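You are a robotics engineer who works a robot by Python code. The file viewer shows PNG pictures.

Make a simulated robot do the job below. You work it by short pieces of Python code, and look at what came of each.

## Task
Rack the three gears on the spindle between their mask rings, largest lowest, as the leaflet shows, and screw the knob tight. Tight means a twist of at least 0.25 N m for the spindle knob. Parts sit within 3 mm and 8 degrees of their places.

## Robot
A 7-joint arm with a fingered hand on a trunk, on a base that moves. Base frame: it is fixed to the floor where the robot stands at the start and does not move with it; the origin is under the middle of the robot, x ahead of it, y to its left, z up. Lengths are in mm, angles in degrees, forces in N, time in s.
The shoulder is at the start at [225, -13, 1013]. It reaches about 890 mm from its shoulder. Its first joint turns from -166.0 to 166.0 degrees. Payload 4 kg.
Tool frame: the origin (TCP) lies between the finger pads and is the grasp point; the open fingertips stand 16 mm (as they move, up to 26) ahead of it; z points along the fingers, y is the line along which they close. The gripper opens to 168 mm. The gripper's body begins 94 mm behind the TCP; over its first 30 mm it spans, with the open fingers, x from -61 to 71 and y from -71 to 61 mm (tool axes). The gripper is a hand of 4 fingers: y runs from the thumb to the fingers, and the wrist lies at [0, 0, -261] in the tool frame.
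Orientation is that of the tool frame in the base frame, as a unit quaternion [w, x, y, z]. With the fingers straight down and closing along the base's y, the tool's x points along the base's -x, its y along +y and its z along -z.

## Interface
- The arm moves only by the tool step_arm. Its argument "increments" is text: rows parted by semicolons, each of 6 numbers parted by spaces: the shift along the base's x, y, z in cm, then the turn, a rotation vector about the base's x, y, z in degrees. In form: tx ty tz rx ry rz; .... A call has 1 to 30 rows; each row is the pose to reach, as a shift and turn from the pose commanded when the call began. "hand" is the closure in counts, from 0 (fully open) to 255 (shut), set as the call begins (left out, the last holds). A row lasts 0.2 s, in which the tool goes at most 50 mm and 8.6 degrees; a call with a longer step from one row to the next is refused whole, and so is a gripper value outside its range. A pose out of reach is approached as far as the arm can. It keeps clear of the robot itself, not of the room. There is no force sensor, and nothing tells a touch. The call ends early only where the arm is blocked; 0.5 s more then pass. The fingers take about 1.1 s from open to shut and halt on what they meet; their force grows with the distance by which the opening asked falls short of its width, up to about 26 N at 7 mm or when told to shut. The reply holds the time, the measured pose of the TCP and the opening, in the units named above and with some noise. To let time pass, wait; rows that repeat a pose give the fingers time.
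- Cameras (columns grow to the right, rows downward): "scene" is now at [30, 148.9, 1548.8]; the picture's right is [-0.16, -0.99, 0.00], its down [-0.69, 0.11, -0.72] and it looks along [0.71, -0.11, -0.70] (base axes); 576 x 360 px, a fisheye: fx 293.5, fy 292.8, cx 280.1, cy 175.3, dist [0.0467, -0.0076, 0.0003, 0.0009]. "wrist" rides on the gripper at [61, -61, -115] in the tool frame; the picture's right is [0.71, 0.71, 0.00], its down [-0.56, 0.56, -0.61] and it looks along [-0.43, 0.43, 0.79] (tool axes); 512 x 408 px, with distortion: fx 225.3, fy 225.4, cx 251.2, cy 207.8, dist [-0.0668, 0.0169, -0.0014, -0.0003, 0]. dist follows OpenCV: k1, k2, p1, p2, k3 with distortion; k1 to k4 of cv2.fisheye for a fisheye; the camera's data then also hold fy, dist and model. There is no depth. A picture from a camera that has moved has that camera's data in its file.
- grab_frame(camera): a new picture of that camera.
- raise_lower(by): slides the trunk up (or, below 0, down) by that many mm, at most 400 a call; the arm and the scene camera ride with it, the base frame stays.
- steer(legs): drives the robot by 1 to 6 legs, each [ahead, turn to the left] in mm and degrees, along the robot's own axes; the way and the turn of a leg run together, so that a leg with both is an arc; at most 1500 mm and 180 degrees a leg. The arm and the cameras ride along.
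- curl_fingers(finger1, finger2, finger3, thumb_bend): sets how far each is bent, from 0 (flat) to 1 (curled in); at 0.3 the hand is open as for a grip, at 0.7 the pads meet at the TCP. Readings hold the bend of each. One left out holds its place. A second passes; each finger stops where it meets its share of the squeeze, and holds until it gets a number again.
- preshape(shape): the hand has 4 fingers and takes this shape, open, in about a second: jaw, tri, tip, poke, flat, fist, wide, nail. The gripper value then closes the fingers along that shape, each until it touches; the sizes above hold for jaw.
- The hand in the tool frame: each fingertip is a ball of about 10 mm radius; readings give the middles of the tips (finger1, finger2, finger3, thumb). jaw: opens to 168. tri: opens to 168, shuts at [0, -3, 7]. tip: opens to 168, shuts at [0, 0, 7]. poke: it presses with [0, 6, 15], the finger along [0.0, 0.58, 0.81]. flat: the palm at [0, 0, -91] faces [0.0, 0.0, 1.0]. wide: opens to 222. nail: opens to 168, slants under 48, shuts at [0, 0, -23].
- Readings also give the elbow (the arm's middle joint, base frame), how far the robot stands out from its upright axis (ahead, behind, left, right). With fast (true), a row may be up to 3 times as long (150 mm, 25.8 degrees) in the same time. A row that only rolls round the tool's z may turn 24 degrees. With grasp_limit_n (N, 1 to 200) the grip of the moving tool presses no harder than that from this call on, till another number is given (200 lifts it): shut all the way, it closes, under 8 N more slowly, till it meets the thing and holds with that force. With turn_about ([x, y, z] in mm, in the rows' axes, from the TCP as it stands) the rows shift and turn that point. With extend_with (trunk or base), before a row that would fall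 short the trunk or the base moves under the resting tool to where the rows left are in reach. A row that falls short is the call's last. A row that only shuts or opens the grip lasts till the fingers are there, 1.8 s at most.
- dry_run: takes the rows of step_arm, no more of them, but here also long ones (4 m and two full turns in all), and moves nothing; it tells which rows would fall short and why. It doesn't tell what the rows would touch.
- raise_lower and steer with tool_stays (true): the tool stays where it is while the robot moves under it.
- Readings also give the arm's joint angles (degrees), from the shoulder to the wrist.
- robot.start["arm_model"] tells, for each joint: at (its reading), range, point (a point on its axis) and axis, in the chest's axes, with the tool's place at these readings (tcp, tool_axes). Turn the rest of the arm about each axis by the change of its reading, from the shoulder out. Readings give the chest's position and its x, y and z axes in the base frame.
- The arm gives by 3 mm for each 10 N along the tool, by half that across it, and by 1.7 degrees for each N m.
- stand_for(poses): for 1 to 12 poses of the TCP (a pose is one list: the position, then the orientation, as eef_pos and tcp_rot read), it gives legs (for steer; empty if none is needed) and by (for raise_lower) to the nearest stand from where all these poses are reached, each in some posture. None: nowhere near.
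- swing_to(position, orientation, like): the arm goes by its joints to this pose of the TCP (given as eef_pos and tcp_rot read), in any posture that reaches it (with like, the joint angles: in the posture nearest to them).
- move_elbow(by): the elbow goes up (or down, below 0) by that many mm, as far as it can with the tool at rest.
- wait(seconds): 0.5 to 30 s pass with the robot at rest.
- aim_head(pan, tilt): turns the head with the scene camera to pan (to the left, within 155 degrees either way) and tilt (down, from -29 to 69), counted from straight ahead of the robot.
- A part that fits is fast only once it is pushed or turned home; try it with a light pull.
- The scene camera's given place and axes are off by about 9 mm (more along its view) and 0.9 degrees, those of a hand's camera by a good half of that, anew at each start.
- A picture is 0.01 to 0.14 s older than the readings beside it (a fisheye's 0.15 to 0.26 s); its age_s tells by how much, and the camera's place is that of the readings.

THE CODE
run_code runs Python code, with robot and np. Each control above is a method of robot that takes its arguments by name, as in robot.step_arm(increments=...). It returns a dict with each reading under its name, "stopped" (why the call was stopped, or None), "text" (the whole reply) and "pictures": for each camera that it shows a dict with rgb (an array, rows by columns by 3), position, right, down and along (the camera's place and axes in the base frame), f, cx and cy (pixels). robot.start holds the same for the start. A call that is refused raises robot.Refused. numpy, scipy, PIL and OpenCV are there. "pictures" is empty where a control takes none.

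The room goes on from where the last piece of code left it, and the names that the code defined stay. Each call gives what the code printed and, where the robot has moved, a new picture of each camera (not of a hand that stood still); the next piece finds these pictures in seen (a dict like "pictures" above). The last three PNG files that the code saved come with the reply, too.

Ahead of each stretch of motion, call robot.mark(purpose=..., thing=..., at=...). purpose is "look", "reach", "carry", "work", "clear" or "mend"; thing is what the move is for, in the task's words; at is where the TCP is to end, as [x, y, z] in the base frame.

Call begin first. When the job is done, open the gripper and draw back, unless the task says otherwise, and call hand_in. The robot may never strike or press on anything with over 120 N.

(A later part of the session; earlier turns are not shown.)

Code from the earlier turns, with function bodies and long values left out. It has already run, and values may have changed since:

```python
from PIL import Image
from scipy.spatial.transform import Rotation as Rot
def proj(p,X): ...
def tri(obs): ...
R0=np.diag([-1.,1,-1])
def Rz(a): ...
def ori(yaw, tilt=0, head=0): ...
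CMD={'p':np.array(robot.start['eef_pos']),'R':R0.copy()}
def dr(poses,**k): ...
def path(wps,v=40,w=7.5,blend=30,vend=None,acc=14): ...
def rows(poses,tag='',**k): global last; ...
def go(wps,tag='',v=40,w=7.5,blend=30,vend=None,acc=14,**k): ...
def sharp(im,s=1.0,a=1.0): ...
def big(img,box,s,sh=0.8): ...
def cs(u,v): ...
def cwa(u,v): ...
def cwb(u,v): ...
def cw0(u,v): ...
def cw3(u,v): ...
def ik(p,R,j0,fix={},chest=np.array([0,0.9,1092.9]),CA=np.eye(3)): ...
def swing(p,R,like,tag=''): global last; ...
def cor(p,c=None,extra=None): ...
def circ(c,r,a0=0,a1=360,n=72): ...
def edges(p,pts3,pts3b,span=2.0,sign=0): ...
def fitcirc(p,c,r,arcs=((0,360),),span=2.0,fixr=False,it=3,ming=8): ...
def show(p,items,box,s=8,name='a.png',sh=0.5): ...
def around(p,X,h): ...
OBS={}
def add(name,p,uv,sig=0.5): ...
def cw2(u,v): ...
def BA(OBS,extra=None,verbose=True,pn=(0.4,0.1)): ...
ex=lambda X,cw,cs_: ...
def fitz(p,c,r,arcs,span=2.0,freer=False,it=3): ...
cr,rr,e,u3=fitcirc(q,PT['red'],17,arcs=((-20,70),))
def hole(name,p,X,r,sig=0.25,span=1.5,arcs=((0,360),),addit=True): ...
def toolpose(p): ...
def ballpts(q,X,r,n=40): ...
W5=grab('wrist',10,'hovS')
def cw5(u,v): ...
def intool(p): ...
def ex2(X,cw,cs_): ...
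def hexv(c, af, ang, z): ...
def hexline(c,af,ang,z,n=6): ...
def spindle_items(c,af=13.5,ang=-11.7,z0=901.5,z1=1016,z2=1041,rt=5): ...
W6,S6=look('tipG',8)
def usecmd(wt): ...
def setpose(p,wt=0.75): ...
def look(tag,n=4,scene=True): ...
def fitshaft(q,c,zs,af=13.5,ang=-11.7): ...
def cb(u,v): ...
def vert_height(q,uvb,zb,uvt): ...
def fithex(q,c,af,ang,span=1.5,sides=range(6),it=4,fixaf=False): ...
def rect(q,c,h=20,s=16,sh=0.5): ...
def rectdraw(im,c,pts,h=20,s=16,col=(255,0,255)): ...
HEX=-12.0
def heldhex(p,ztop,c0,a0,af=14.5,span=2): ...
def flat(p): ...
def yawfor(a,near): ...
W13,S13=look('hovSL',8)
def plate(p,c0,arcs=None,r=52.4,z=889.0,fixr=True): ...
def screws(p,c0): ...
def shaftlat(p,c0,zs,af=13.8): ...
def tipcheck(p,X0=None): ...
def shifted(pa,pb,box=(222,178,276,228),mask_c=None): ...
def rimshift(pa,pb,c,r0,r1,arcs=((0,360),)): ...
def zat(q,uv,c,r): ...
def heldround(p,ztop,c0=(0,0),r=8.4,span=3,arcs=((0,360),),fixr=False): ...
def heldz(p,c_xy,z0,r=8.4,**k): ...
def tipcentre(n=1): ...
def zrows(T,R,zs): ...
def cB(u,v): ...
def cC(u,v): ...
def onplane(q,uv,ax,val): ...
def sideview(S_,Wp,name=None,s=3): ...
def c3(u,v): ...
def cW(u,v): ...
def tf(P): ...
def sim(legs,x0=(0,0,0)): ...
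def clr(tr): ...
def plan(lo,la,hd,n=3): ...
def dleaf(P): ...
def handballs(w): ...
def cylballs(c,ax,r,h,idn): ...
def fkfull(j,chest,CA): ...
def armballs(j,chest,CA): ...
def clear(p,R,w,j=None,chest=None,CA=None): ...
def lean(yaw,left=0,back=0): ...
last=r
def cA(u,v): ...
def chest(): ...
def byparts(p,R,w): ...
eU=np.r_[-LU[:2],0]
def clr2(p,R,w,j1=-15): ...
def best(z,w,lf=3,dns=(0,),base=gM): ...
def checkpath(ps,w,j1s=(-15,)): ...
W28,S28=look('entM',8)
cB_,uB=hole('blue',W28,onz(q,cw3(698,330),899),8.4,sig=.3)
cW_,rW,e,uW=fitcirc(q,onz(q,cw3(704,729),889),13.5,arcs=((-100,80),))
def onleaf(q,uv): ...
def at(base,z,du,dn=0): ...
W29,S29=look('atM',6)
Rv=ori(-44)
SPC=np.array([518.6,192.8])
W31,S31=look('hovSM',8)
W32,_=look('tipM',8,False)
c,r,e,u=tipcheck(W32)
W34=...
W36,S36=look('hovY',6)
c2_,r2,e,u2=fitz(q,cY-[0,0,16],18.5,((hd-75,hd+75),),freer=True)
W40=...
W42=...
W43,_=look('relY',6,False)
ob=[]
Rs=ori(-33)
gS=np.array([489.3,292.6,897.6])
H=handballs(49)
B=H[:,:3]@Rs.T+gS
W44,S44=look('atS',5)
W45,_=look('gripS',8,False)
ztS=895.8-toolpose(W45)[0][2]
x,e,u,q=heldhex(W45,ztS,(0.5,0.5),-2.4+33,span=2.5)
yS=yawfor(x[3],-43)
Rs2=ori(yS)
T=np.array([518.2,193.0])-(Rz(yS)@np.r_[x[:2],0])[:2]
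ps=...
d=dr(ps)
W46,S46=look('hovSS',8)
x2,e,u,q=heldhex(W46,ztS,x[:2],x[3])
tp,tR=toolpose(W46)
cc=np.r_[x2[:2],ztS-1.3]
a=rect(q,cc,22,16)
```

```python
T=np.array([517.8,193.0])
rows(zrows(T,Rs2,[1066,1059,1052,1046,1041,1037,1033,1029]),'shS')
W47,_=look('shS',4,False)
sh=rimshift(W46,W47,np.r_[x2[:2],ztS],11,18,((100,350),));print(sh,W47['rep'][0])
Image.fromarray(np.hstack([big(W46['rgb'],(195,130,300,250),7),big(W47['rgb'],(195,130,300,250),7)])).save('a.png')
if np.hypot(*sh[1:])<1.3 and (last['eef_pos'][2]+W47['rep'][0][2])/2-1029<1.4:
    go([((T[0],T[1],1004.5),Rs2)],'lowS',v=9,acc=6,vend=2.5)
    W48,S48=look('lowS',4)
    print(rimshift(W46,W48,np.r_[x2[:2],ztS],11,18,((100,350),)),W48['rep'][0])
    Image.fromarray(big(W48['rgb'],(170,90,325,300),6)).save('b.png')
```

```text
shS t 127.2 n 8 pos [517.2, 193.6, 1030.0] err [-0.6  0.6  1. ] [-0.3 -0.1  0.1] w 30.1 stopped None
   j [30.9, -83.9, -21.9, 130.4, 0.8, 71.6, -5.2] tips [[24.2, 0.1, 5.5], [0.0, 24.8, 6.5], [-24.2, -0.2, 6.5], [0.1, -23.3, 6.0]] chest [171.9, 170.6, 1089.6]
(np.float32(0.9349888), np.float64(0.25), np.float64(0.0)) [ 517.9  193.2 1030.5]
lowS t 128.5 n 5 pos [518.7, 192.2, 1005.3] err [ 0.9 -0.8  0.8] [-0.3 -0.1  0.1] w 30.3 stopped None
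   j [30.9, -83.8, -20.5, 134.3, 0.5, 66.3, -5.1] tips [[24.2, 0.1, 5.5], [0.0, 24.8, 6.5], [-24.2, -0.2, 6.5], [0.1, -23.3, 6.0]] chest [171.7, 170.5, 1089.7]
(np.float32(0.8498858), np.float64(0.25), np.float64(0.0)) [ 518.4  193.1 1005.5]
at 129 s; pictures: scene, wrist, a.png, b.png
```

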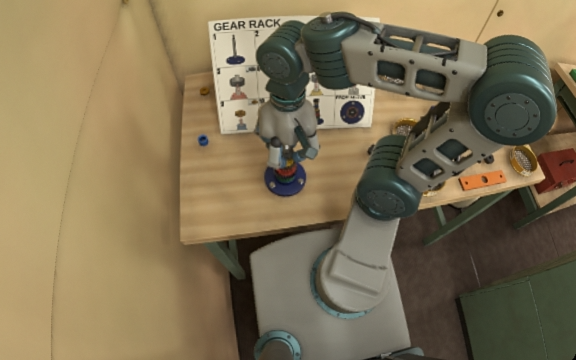

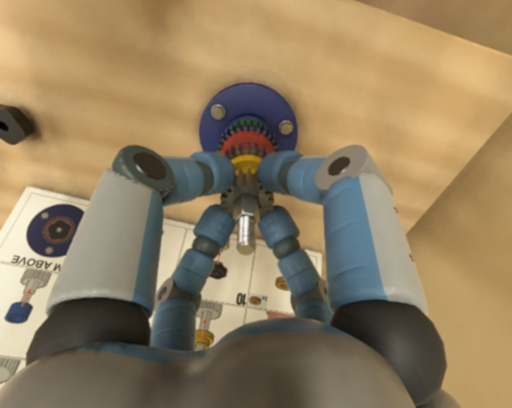

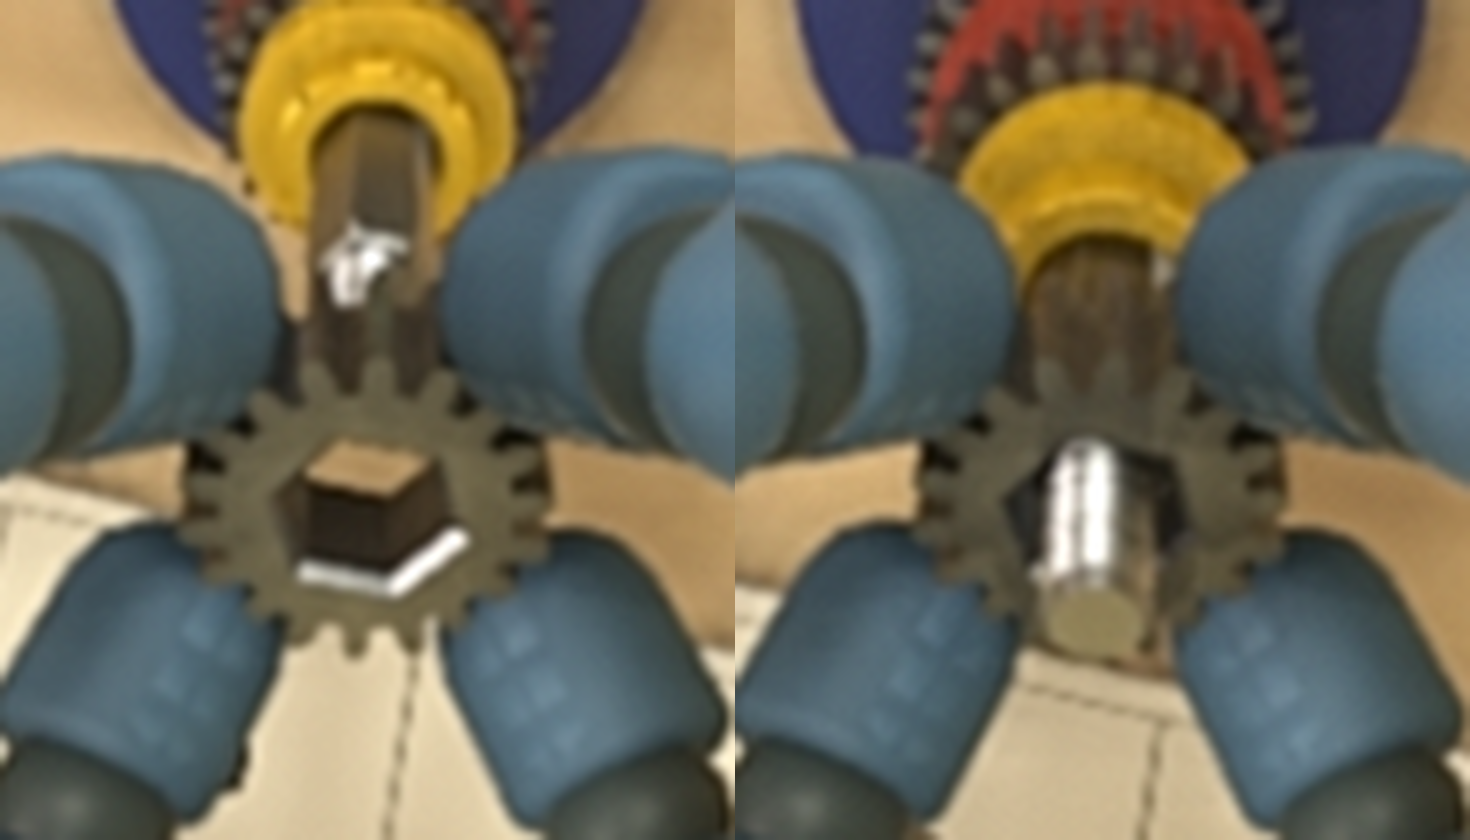

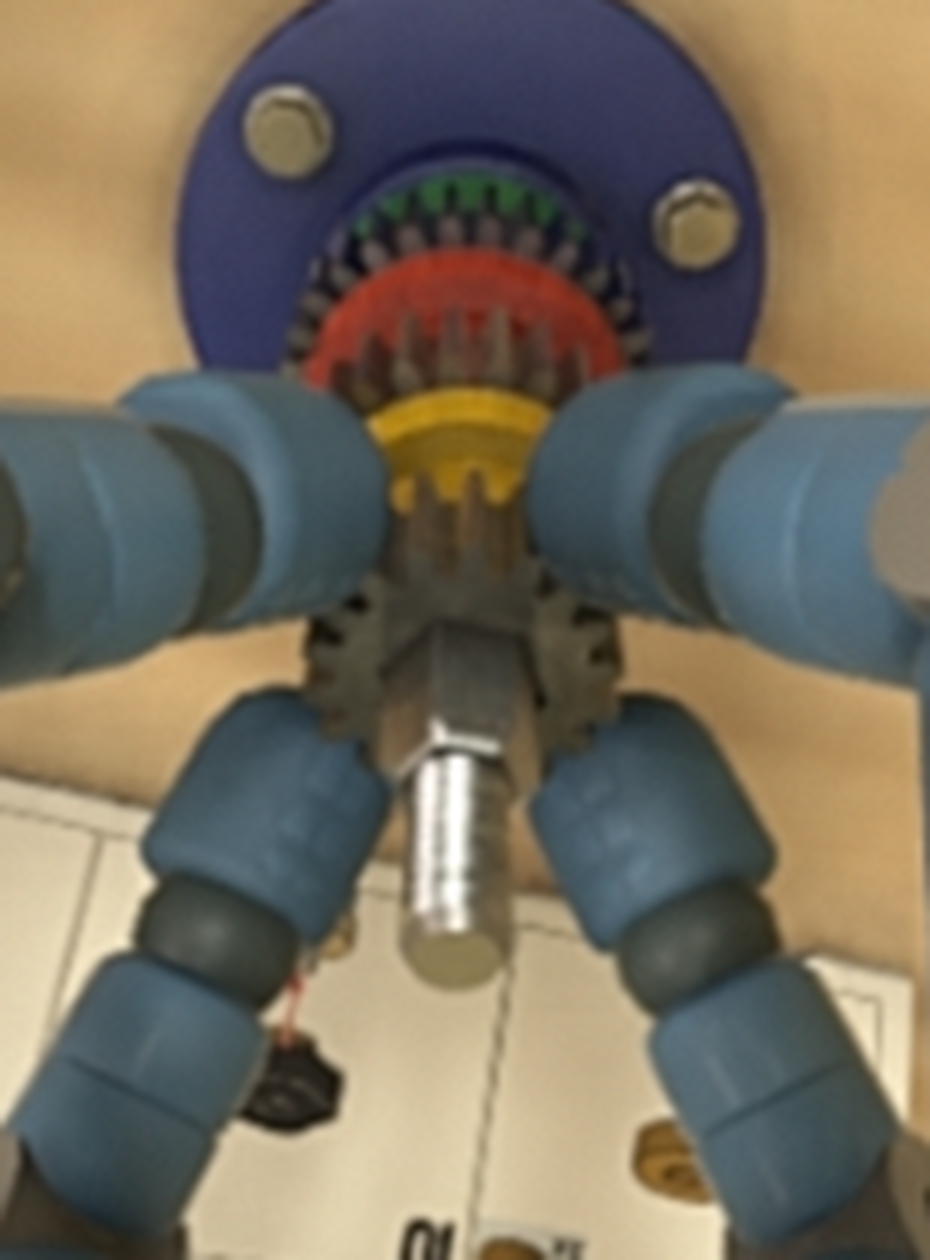

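```python
robot.mark(purpose='clear',thing='small gear',at=[float(T[0]),float(T[1]),1075])
rows([(CMD['p'].copy(),Rs2)],'relS',hand=192)
W49,_=look('relS',5,False)
Image.fromarray(np.hstack([big(W48['rgb'],(195,120,305,280),7),big(W49['rgb'],(195,120,305,280),7)])).save('a.png')
ch,CA=chest()
add('blue',W29,proj(cor(W29),fitcirc(cor(W29),cB_,8.4,span=3)[0]),.3)
hole('blue',W36,cB_,8.4,span=3,sig=.4)
print(tri([(cor(p),uv) for p,uv,s in OBS['blue']]))
gB=np.array([694.6,365.5,899])
for yaw in (-65,-58,-52,-44):
    print(yaw,[(z,clr2(np.r_[gB[:2],z],ori(yaw),41)[0]['leaf'],clr2(np.r_[gB[:2],z],ori(yaw),41)[0]['wall']) for z in (980,940,920,899)])
```

```text
relS t 129.5 n 1 pos [517.3, 192.7, 1004.2] err [-0.5 -0.3 -0.3] [-0.3 -0.1  0.1] w 40.7 stopped None
   j [30.9, -83.8, -20.4, 134.4, 0.6, 66.1, -5.1] tips [[30.3, 0.0, 6.5], [0.0, 29.3, 6.8], [-29.9, -0.6, 6.8], [0.6, -29.6, 6.3]] chest [171.9, 170.6, 1089.5]
blue [693.6 365.2 899. ] r 8.09 e 0.17
(array([694.7, 364.5, 897.1]), [array([-0.4, -0. ]), array([-0.5,  0.1]), array([-0.3,  0.7]), array([-0.4,  0.9]), array([-0.6,  0. ]), array([-2.1,  2.5]), array([-0.8, -0.7])])
-65 [(980, (39, 'tip'), (25, 'finger')), (940, (20, 'tip'), (25, 'finger')), (920, (10, 'tip'), (25, 'finger')), (899, (0, 'finger'), (25, 'finger'))]
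-58 [(980, (37, 'tip'), (30, 'finger')), (940, (17, 'finger'), (30, 'finger')), (920, (7, 'finger'), (30, 'finger')), (899, (-3, 'finger'), (30, 'finger'))]
-52 [(980, (35, 'finger'), (28, 'finger')), (940, (15, 'finger'), (28, 'finger')), (920, (6, 'finger'), (28, 'finger')), (899, (-1, 'finger'), (28, 'finger'))]
-44 [(980, (34, 'finger'), (23, 'finger')), (940, (16, 'finger'), (23, 'finger')), (920, (8, 'finger'), (23, 'finger')), (899, (4, 'finger'), (23, 'finger'))]
at 130 s; pictures: scene, wrist, a.png
```

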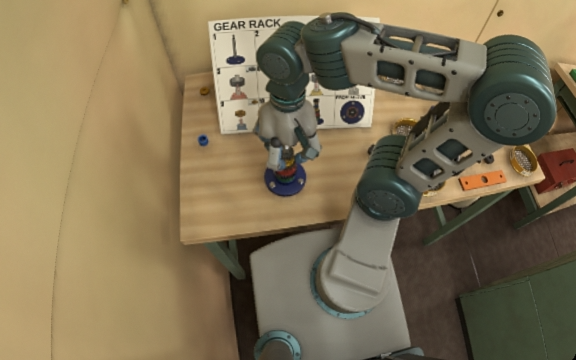

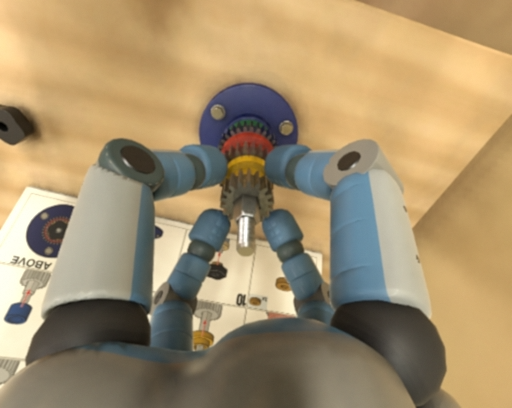

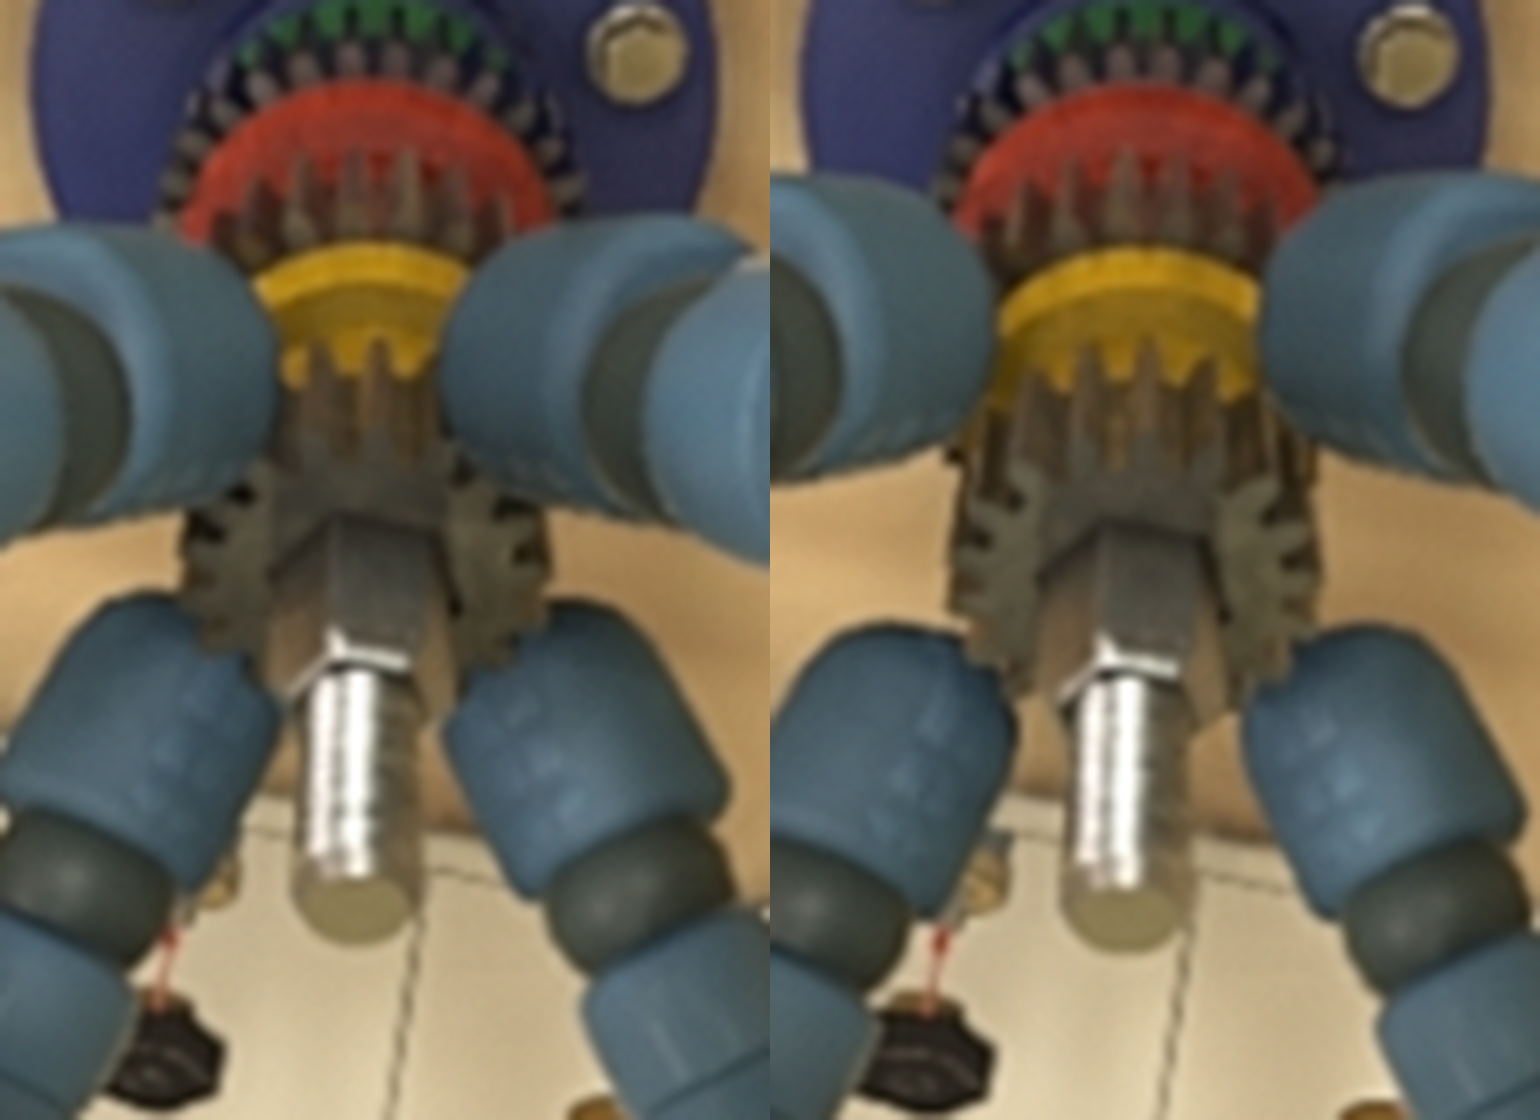

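```python
gB=np.array([694.8,365.3,898.8])+1.5*eU
o=[]
for yaw in (-44,-38,-34,-30,-26):
    c=clr2(gB,ori(yaw),41)[0];o.append((min(c['leaf'][0],c['wall'][0]-3),yaw));print(yaw,c)
yB=max(o)[1];Rb=ori(yB)
robot.mark(purpose='reach',thing='blue mask ring',at=[695,366,899])
ps=path([((T[0],T[1],1085),Rs2),((600,290,1075),ori(-40)),((gB[0]-22,gB[1]-4,1000),Rb),((gB[0]-4,gB[1]+1.5,945),Rb),((gB[0],gB[1],918),Rb),(gB,Rb)],v=32,acc=11,vend=4,blend=14)
print([np.round(p).tolist() for p,R in ps])
o=checkpath(ps[8:],41);print(o);assert o['leaf'][0]>=8 and o['wall'][0]>=10
d=dr(ps);print(d);assert 'every row' in d
rows(ps,'atB')
W50,S50=look('atB',5)
c50,u=hole('blue',W50,np.r_[694.7,365.3,898.3],8.4,span=3,addit=False);print(W50['rep'][0])
Image.fromarray(big(W50['rgb'],(120,110,340,300),6)).save('a.png')
```

```text
-44 {'leaf': (6, 'finger'), 'wall': (22, 'finger'), 'back': (237, 'finger'), 'spindle': (41, 'link')}
-38 {'leaf': (11, 'finger'), 'wall': (19, 'finger'), 'back': (234, 'finger'), 'spindle': (41, 'link')}
-34 {'leaf': (15, 'finger'), 'wall': (17, 'finger'), 'back': (232, 'finger'), 'spindle': (41, 'link')}
-30 {'leaf': (20, 'finger'), 'wall': (15, 'finger'), 'back': (230, 'finger'), 'spindle': (41, 'link')}
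-26 {'leaf': (20, 'tip'), 'wall': (14, 'finger'), 'back': (229, 'finger'), 'spindle': (41, 'link')}
[[518.0, 193.0, 1015.0], [518.0, 193.0, 1036.0], [518.0, 193.0, 1066.0], [525.0, 202.0, 1084.0], [545.0, 225.0, 1082.0], [564.0, 248.0, 1079.0], [584.0, 271.0, 1077.0], [603.0, 292.0, 1071.0], [620.0, 310.0, 1054.0], [637.0, 327.0, 1037.0], [655.0, 344.0, 1019.0], [671.0, 360.0, 1000.0], [681.0, 365.0, 977.0], [688.0, 367.0, 955.0], [692.0, 368.0, 937.0], [694.0, 367.0, 922.0], [695.0, 367.0, 910.0], [695.0, 367.0, 903.0], [695.0, 367.0, 899.0]]
{'leaf': (15, 'finger', [695.0, 367.0, 903.0]), 'wall': (17, 'finger', [692.0, 368.0, 937.0]), 'back': (232, 'finger', [695.0, 367.0, 910.0]), 'spindle': (41, 'link', [620.0, 310.0, 1054.0])}
every row is in reach
atB t 133.7 n 19 pos [694.7, 367.4, 898.2] err [-0.5  0.7 -0.6] [0.2 0.2 0. ] w 41.5 stopped None
   j [13.1, -65.3, 30.5, 95.5, -0.4, 54.1, -14.5] tips [[30.3, 0.0, 6.5], [0.0, 29.3, 6.8], [-29.9, -0.6, 6.8], [0.4, -29.9, 6.6]] chest [172.0, 170.7, 1089.5]
blue [694.  365.3 898.3] r 8.49 e 0.1
[695.9 367.1 898.4]
at 134 s; pictures: scene, wrist, a.png
```

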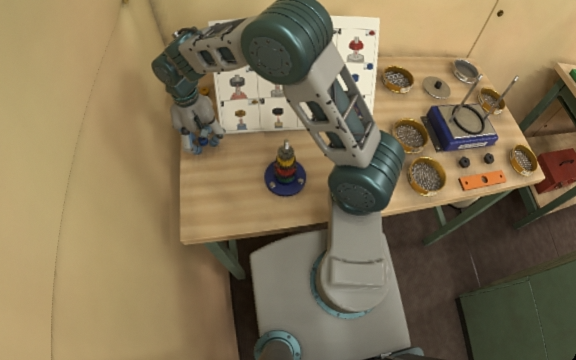

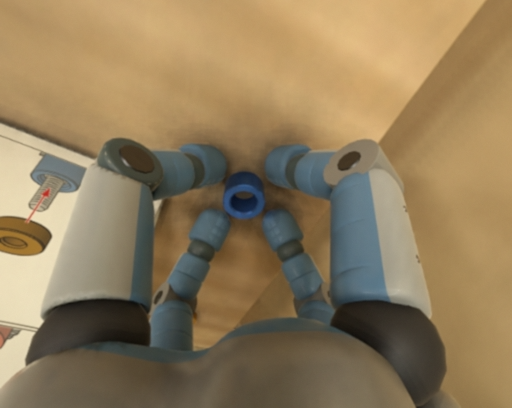

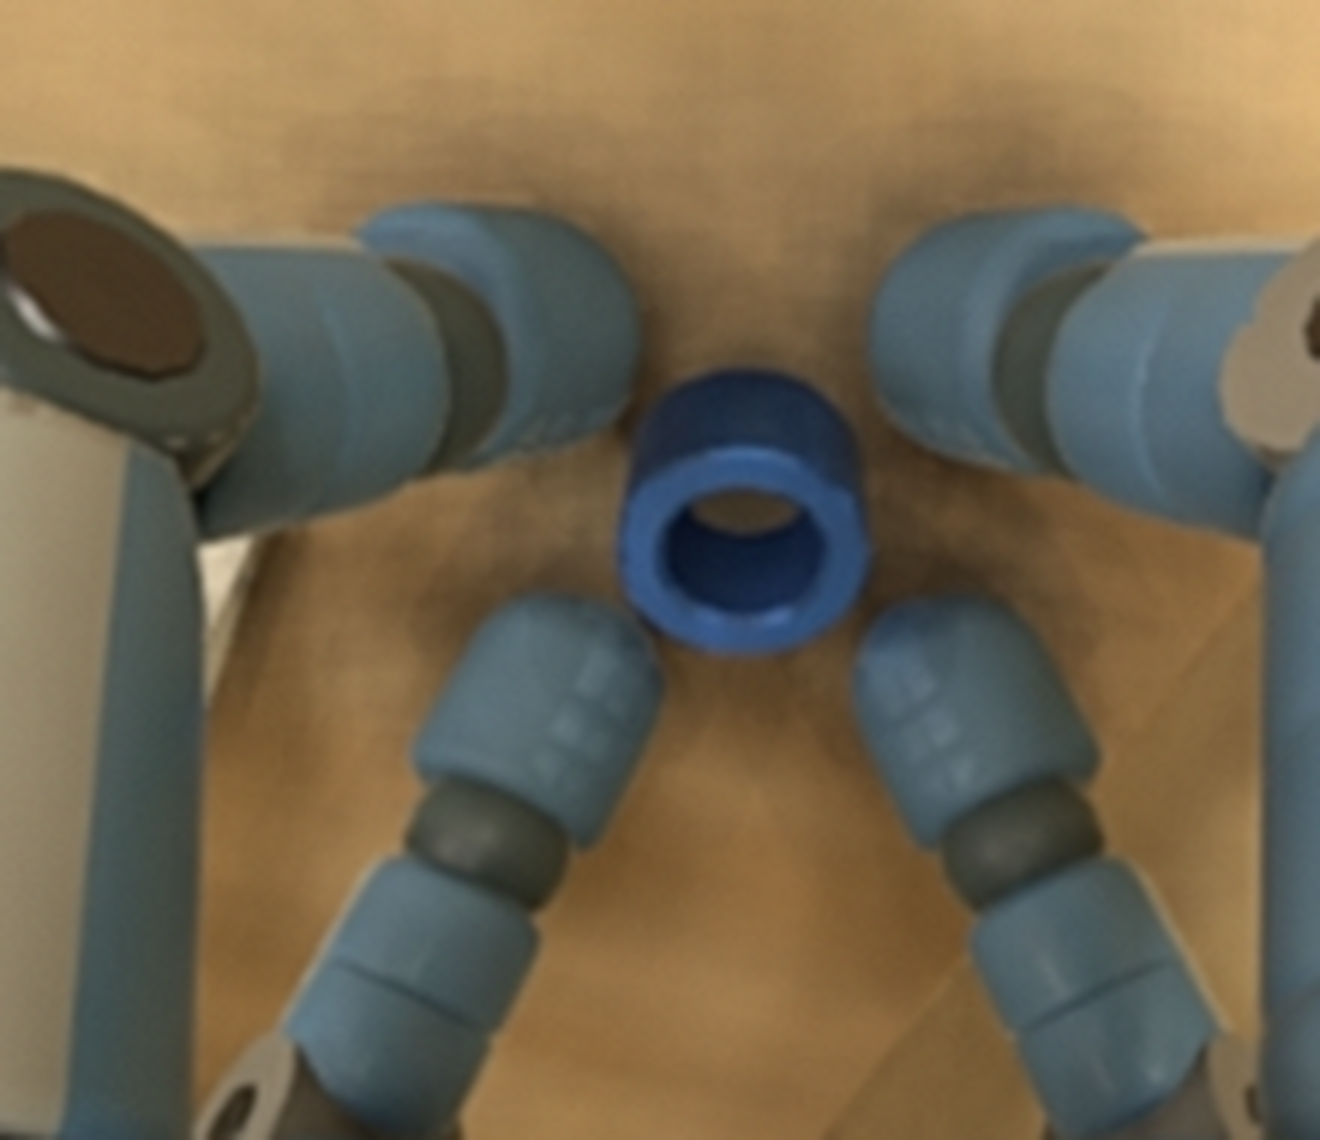

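```python
rows([(gB,Rb)],'gripB',hand=255,grasp_limit_n=10)
W51,_=look('gripB',5,False)
hz=heldz(W51,tipcentre(),-1);print(tipcentre(),hz)
ztB=(hz[2]+(898.0-toolpose(W51)[0][2]))/2;h1=heldround(W51,ztB);print(h1[:3])
assert 22<last['width']<30
T=np.array([518.2,193.0])-(Rz(yB)@np.r_[h1[0][:2],0])[:2];print(T)
robot.mark(purpose='carry',thing='blue mask ring',at=[float(T[0]),float(T[1]),1022])
ps=path([((gB[0],gB[1],925),Rb),((gB[0]-22,gB[1]-4,1000),Rb),((590,280,1084),Rb),((T[0],T[1],1084),Rb),((T[0],T[1],1070),Rb)],v=28,acc=7,vend=6,blend=14)
print([np.round(p).tolist() for p,R in ps[-7:]])
o=checkpath(ps[:9],27);print(o);assert o['leaf'][0]>=8 and o['wall'][0]>=10
d=dr(ps);print(d);assert 'every row' in d
rows(ps,'hovSB')
W52,S52=look('hovSB',6)
h2=heldround(W52,ztB);print(h2[:3],tipcentre())
tp,tR=toolpose(W52);print('ring',tp+tR@(R0@np.r_[h2[0][:2],0]),'tcp',tp)
print(plate(W52,SPC,r=51.6)[0])
show(cor(W52),spindle_items(SPC,13.8,HEX,z0=1004,z1=1019.5,z2=1044.3),(190,70,305,250),7,'b.png');
```

```text
gripB t 135.1 n 1 pos [694.7, 367.4, 898.4] err [-0.5  0.7 -0.4] [0.1 0.1 0. ] w 23.6 stopped None
   j [13.1, -65.3, 30.4, 95.5, -0.4, 54.1, -14.5] tips [[20.1, 0.7, 5.6], [0.1, 21.3, 5.7], [-20.1, 0.5, 7.0], [0.1, -19.8, 6.2]] chest [171.9, 170.7, 1089.5]
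[-0.   0.8] [ 0.3  0.5 -1.6]
(array([ 0. ,  0.2, -1.2]), np.float64(8.536858161177948), np.float64(0.08788355780947033))
[518.1 192.8]
[[582.0, 270.0, 1084.0], [564.0, 249.0, 1084.0], [547.0, 227.0, 1084.0], [532.0, 209.0, 1084.0], [522.0, 197.0, 1082.0], [518.0, 193.0, 1076.0], [518.0, 193.0, 1070.0]]
{'leaf': (17, 'finger', [695.0, 367.0, 906.0]), 'wall': (21, 'finger', [695.0, 367.0, 906.0]), 'back': (236, 'finger', [695.0, 367.0, 906.0]), 'spindle': (41, 'link', [695.0, 367.0, 906.0])}
every row is in reach
hovSB t 139.0 n 17 pos [518.2, 193.3, 1070.3] err [0.1 0.5 0.3] [-0.2  0.2  0.2] w 23.6 stopped None
   j [29.7, -82.1, -23.8, 123.8, 0.2, 80.2, -14.9] tips [[20.1, 0.7, 5.6], [0.1, 21.3, 5.7], [-20.1, 0.5, 7.0], [0.1, -19.8, 6.2]] chest [171.8, 170.5, 1089.5]
(array([ 0.1,  0.3, -1.2]), np.float64(8.511642863560033), np.float64(0.0810184021514555)) [-0.   0.8]
ring [ 518.9  192.5 1070.3] tcp [ 518.6  192.3 1070.3]
[519.6 192.8 889. ]
at 139 s; pictures: scene, wrist, b.png
```

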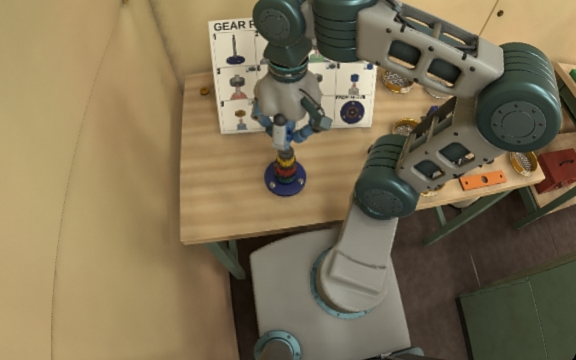

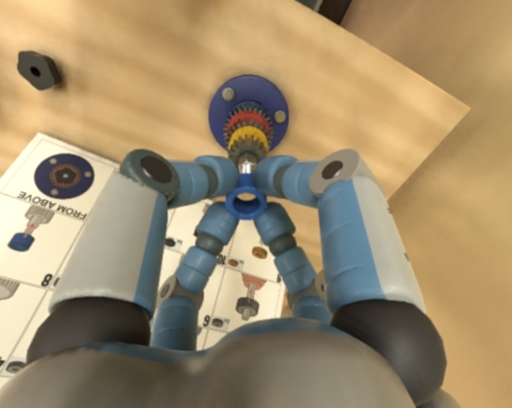

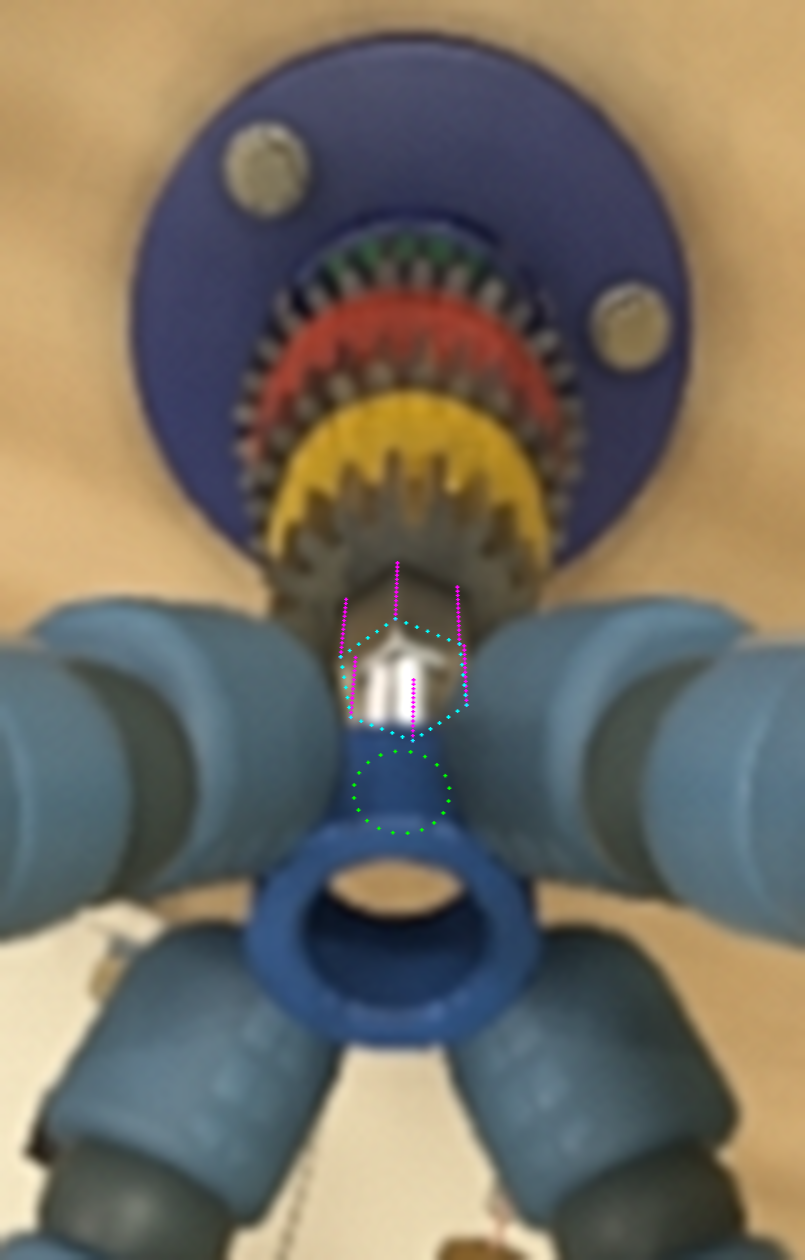

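```python
T=np.array([518.3,193.1])
rows(zrows(T,Rb,[1066,1059,1052,1046,1041,1037,1033,1029,1025.5,1022.5]),'lowB')
W53,S53=look('lowB',4)
print(rimshift(W52,W53,np.r_[h2[0][:2],ztB],9.5,15,((100,350),)),W53['rep'][0])
Image.fromarray(np.hstack([big(W52['rgb'],(195,120,300,260),7),big(W53['rgb'],(195,120,300,260),7)])).save('a.png')
```

```text
lowB t 141.4 n 10 pos [519.0, 192.8, 1023.5] err [ 0.7 -0.3  1. ] [-0.2  0.2  0.2] w 23.6 stopped None
   j [29.9, -82.3, -22.0, 131.9, 0.1, 70.2, -14.7] tips [[20.1, 0.7, 5.6], [0.1, 21.3, 5.7], [-20.1, 0.5, 7.0], [0.1, -19.8, 6.2]] chest [171.9, 170.7, 1089.5]
(np.float32(0.978583), np.float64(0.25), np.float64(0.25)) [ 518.6  194.5 1022.8]
at 141 s; pictures: scene, wrist, a.png
```

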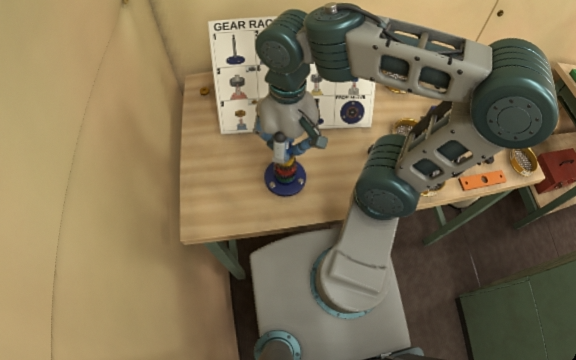

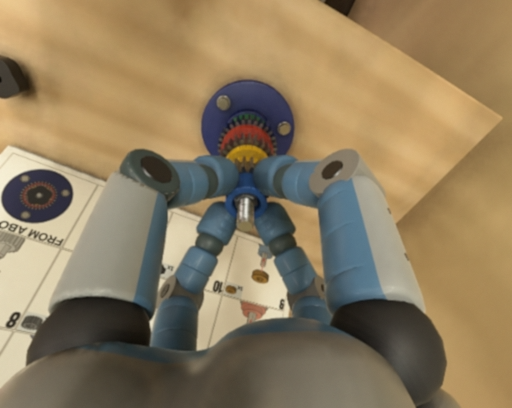

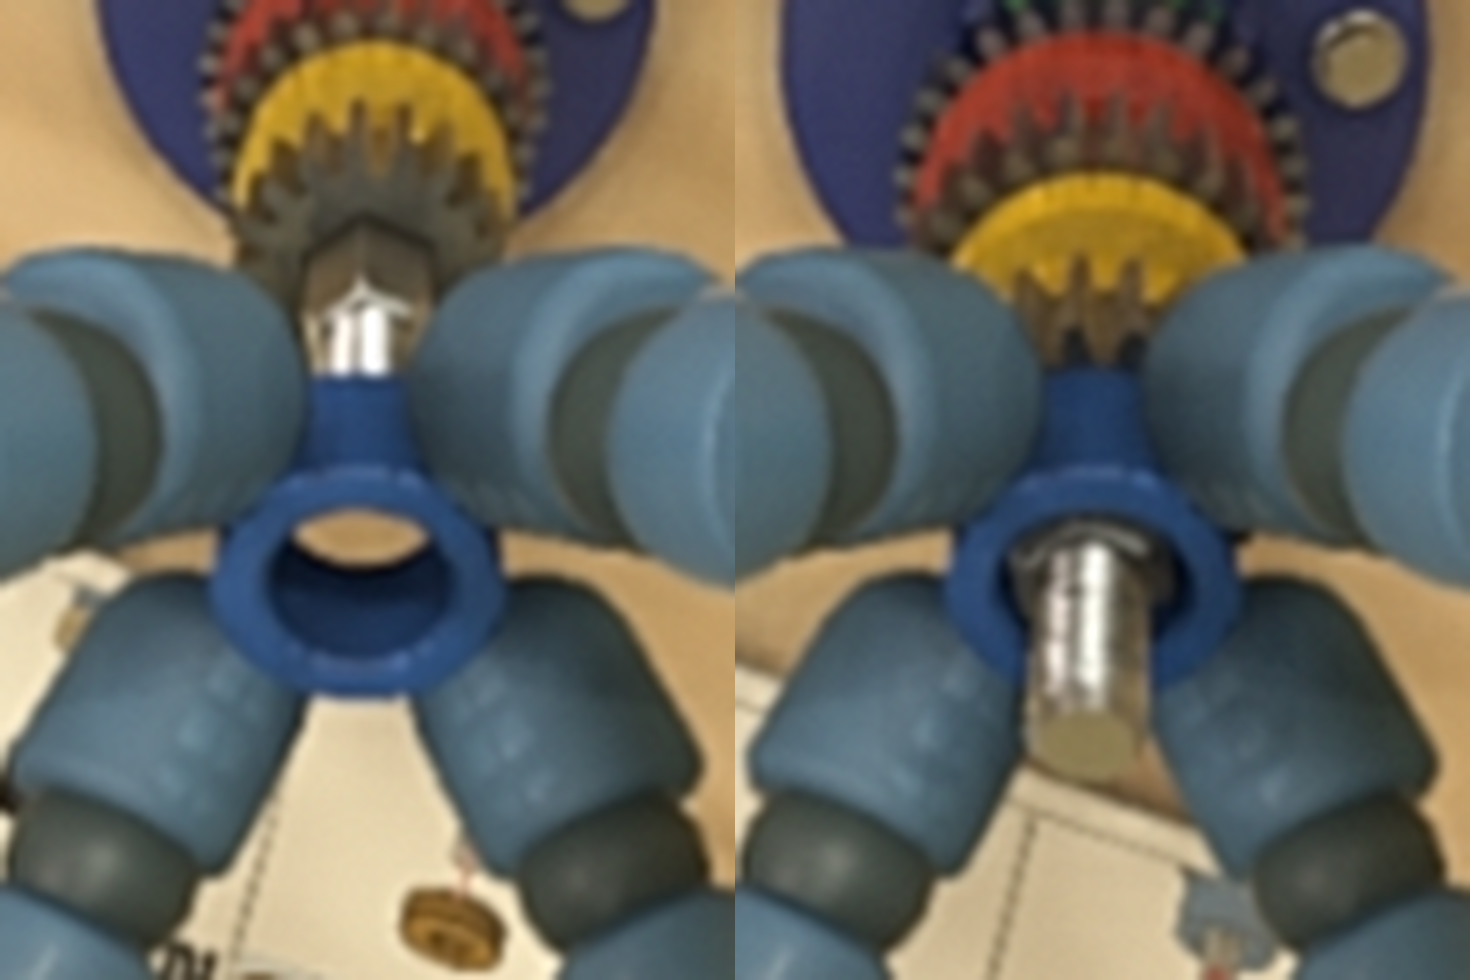

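```python
robot.mark(purpose='clear',thing='blue mask ring',at=[float(T[0]),float(T[1]),1075])
rows([(CMD['p'].copy(),Rb)],'relB',hand=192)
W54,_=look('relB',6,False)
Image.fromarray(np.hstack([big(W53['rgb'],(195,120,300,260),7),big(W54['rgb'],(195,120,300,260),7)])).save('a.png')
ch,CA=chest()
gW=np.array([884.3,325.9,897.0])
for z,dn in ((1010,-170),(990,-130),(970,-90),(950,-50),(935,-20),(925,0),(897,0)):
    o=[]
    for yaw in (-62,-56):
      for lf in (0,2):
        for du in (-4,0,4,8):
            c,e,j=clr2(at(gW,z,du,dn),lean(yaw,lf,0),41,-18);o.append((min(c['leaf'][0],c['wall'][0]),yaw,lf,du,c['leaf'],c['wall'],round(e,1)))
    print(z,dn,max(o),[x for x in o if x[1:4]==(-56,0,0)][0][4:])
for j1 in (-3,-10,-18,-30): print(j1,clr2(gW,ori(-56),41,j1))
```

```text
relB t 142.4 n 1 pos [518.7, 192.4, 1023.9] err [ 0.4 -0.7  1.4] [-0.2  0.1  0. ] w 41.5 stopped None
   j [29.9, -82.3, -22.0, 131.9, 0.1, 70.3, -14.7] tips [[29.9, -0.6, 6.0], [0.3, 30.6, 7.0], [-30.3, 0.6, 7.0], [-0.3, -29.8, 7.0]] chest [171.9, 170.6, 1089.5]
1010 -170 (23, -56, 0, -4, (35, 'finger'), (23, 'body'), np.float64(0.0)) ((37, 'finger'), (19, 'body'), np.float64(0.0))
990 -130 (15, -56, 0, 8, (15, 'finger'), (15, 'body'), np.float64(0.0)) ((7, 'finger'), (23, 'body'), np.float64(0.0))
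970 -90 (18, -56, 0, 8, (19, 'body'), (18, 'body'), np.float64(0.0)) ((12, 'body'), (26, 'body'), np.float64(0.0))
950 -50 (15, -62, 2, 8, (15, 'finger'), (16, 'finger'), np.float64(0.0)) ((4, 'body'), (29, 'body'), np.float64(0.0))
935 -20 (24, -56, 0, 8, (24, 'body'), (24, 'body'), np.float64(0.0)) ((18, 'body'), (32, 'body'), np.float64(0.0))
925 0 (30, -56, 2, -4, (30, 'body'), (33, 'j6'), np.float64(0.0)) ((26, 'j5'), (33, 'body'), np.float64(0.0))
897 0 (24, -56, 2, 4, (24, 'j5'), (25, 'j6'), np.float64(0.0)) ((15, 'j5'), (33, 'body'), np.float64(0.0))
-3 ({'leaf': (8, 'j5'), 'wall': (33, 'body'), 'back': (51, 'body'), 'spindle': (40, 'upper')}, np.float64(0.006074469061310218), array([ -3. , -29.2,  57. ,  49. ,   0. ,  74. , -12.8]))
-10 ({'leaf': (11, 'j5'), 'wall': (33, 'body'), 'back': (51, 'body'), 'spindle': (42, 'upper')}, np.float64(0.004588901075794621), array([-10. , -20.2,  54. ,  54.6,   0. ,  71.5, -14.8]))
-18 ({'leaf': (15, 'j5'), 'wall': (33, 'body'), 'back': (51, 'body'), 'spindle': (39, 'link')}, np.float64(0.003839626459084222), array([-18. ,  -9.7,  52.1,  58. ,   0. ,  69.9, -17.3]))
-30 ({'leaf': (14, 'j6'), 'wall': (33, 'body'), 'back': (51, 'body'), 'spindle': (48, 'link')}, np.float64(0.0037321852019250295), array([-30. ,   6.2,  51.8,  58.6,   0. ,  69.6, -21.2]))
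at 142 s; pictures: scene, wrist, a.png
```

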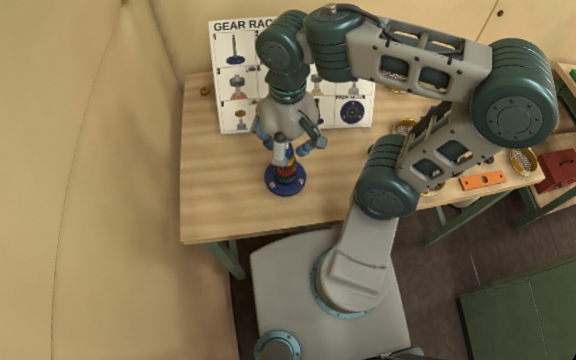

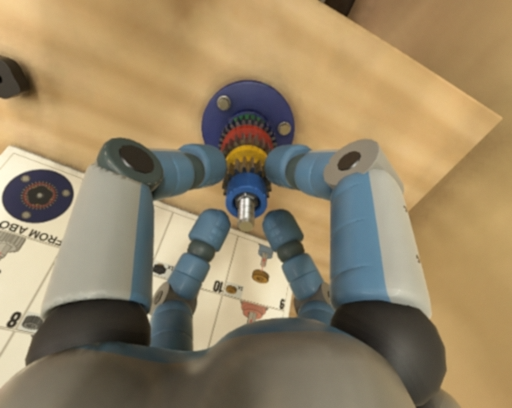

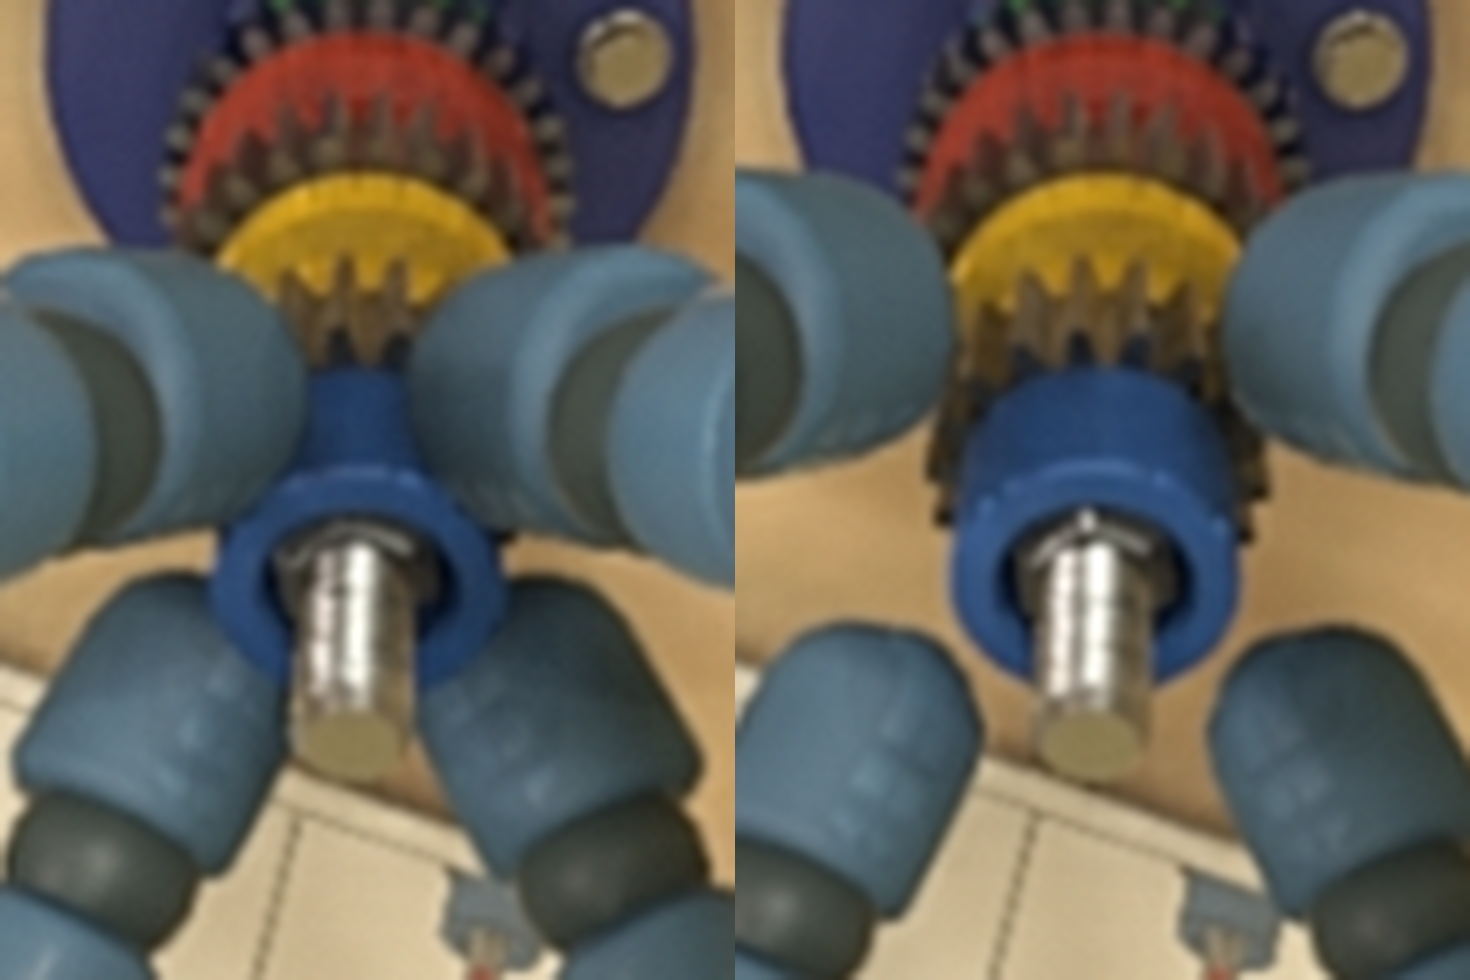

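```python
Rw=ori(-56)
robot.mark(purpose='reach',thing='brass washer',at=[884,326,897])
wps=[((T[0],T[1],1085),Rb),((600,300,1072),ori(-48)),(at(gW,1005,0,-178),Rw),(at(gW,985,8,-125),Rw),(at(gW,962,8,-85),Rw),(at(gW,940,9,-45),Rw),(at(gW,920,2,-2),Rw)]
ps=path(wps,v=26,acc=11,vend=3.5,blend=10)
print(len(ps));print([(np.round(p).tolist(),clr2(p,R,41,-8)[0]['leaf'][0],clr2(p,R,41,-8)[0]['wall'][0]) for p,R in ps[9:]])
o=checkpath(ps[9:],41,(-3,-18));print(o);assert o['leaf'][0]>=9 and o['wall'][0]>=10
d=dr(ps+[(gW,Rw)]);print(d);assert 'every row' in d
rows(ps,'hovW')
W55,S55=look('hovW',8)
ch,CA=chest();print(clear(toolpose(W55)[0],toolpose(W55)[1],41,last['joint angles'],ch,CA),W55['rep'][0])
q=cor(W55);c55,r,e,u=fitcirc(q,np.r_[gW[:2],888],14.3,arcs=((-110,80),),span=3);print(c55,r,e)
cb_,_,e,u2=fitz(q,c55-[0,0,8],r,((120,210),));print(cb_)
ch_,rh,e,u3=fitcirc(q,c55,5.3,span=1.5);print(ch_,rh)
print(tri([(cor(W28),proj(cor(W28),cW_)),(q,proj(q,c55)),(cor(W29),proj(cor(W29),fitcirc(cor(W29),cW_,14.3,arcs=((-100,80),),span=3)[0]))]))
show(q,[u,u2,u3],(200,125,295,225),10,'a.png')
Image.fromarray(big(S55['rgb'],(140,0,270,150),8)).save('c.png')
```

```text
25
[([632.0, 321.0, 1053.0], 109, 83), ([651.0, 334.0, 1042.0], 90, 68), ([671.0, 346.0, 1030.0], 72, 53), ([690.0, 359.0, 1019.0], 56, 37), ([709.0, 371.0, 1007.0], 42, 22), ([733.0, 372.0, 998.0], 24, 17), ([757.0, 369.0, 989.0], 14, 16), ([779.0, 364.0, 977.0], 20, 16), ([801.0, 358.0, 964.0], 17, 18), ([822.0, 352.0, 952.0], 8, 19), ([839.0, 348.0, 942.0], 13, 21), ([854.0, 342.0, 935.0], 18, 23), ([866.0, 336.0, 929.0], 24, 27), ([874.0, 332.0, 924.0], 28, 29), ([880.0, 330.0, 921.0], 26, 30), ([883.0, 328.0, 920.0], 22, 31)]
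{'leaf': (8, 'finger', [822.0, 352.0, 952.0]), 'wall': (16, 'body', [757.0, 369.0, 989.0]), 'back': (53, 'body', [883.0, 328.0, 920.0]), 'spindle': (39, 'link', [632.0, 321.0, 1053.0])}
Traceback (most recent call last):
  File "code77", line 7, in <module>
    o=checkpath(ps[9:],41,(-3,-18));print(o);assert o['leaf'][0]>=9 and o['wall'][0]>=10
                                                    ^^^^^^^^^^^^^^^^^^^^^^^^^^^^^^^^^^^^
AssertionError
at 142 s; pictures: none, as the robot has not moved
```

```python
wps=[((T[0],T[1],1085),Rb),((600,300,1072),ori(-48)),(at(gW,1005,0,-178),Rw),(at(gW,985,8,-125),Rw),(at(gW,962,11,-85),ori(-58)),(at(gW,942,13,-48),ori(-59)),(at(gW,920,2,-2),ori(-58))]
Rw=ori(-58)
ps=path(wps,v=26,acc=11,vend=3.5,blend=10)
o=checkpath(ps[9:],41,(-3,-18));print(o);assert o['leaf'][0]>=10 and o['wall'][0]>=10
d=dr(ps+[(gW,Rw)]);print(d);assert 'every row' in d
rows(ps,'hovW')
W55,S55=look('hovW',8)
ch,CA=chest();print(clear(toolpose(W55)[0],toolpose(W55)[1],41,last['joint angles'],ch,CA),W55['rep'][0])
q=cor(W55);c55,r,e,u=fitcirc(q,np.r_[gW[:2],888],14.3,arcs=((-110,80),),span=3);print(c55,r,e)
cb_,_,e,u2=fitz(q,c55-[0,0,8],r,((120,210),));print(cb_)
ch_,rh,e,u3=fitcirc(q,c55,5.3,span=1.5);print(ch_,rh)
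print(tri([(cor(W28),proj(cor(W28),cW_)),(q,proj(q,c55)),(cor(W29),proj(cor(W29),fitcirc(cor(W29),cW_,14.3,arcs=((-100,80),),span=3)[0]))]))
show(q,[u,u2,u3],(200,125,295,225),10,'a.png')
Image.fromarray(big(S55['rgb'],(140,0,270,150),8)).save('c.png')
```

```text
{'leaf': (14, 'finger', [757.0, 369.0, 988.0]), 'wall': (15, 'body', [780.0, 365.0, 977.0]), 'back': (52, 'finger', [883.0, 328.0, 920.0]), 'spindle': (39, 'link', [632.0, 321.0, 1053.0])}
every row is in reach
hovW t 147.9 n 25 pos [882.5, 329.1, 919.7] err [-0.4  0.7 -0.3] [-0.1  0.3 -0.1] w 41.9 stopped None
   j [-5.0, -27.1, 55.0, 48.2, 0.1, 77.2, -10.9] tips [[29.9, -0.6, 6.0], [-0.4, 30.8, 6.7], [-30.3, 0.6, 7.0], [-0.3, -29.8, 7.0]] chest [172.2, 170.1, 1089.4]
{'leaf': (20, 'j5'), 'wall': (30, 'finger'), 'back': (52, 'finger'), 'spindle': (43, 'upper')} [882.  327.8 920. ]
[884.9 326.9 888. ] 14.71564633803099 0.10924000536744138
[884.9 326.9 878.2]
[884.  327.1 888. ] 5.3268165765981195
(array([884.1, 326.3, 889. ]), [array([0.4, 0. ]), array([-1., -0.]), array([0.2, 0. ])])
at 148 s; pictures: scene, wrist, a.png, c.png
```

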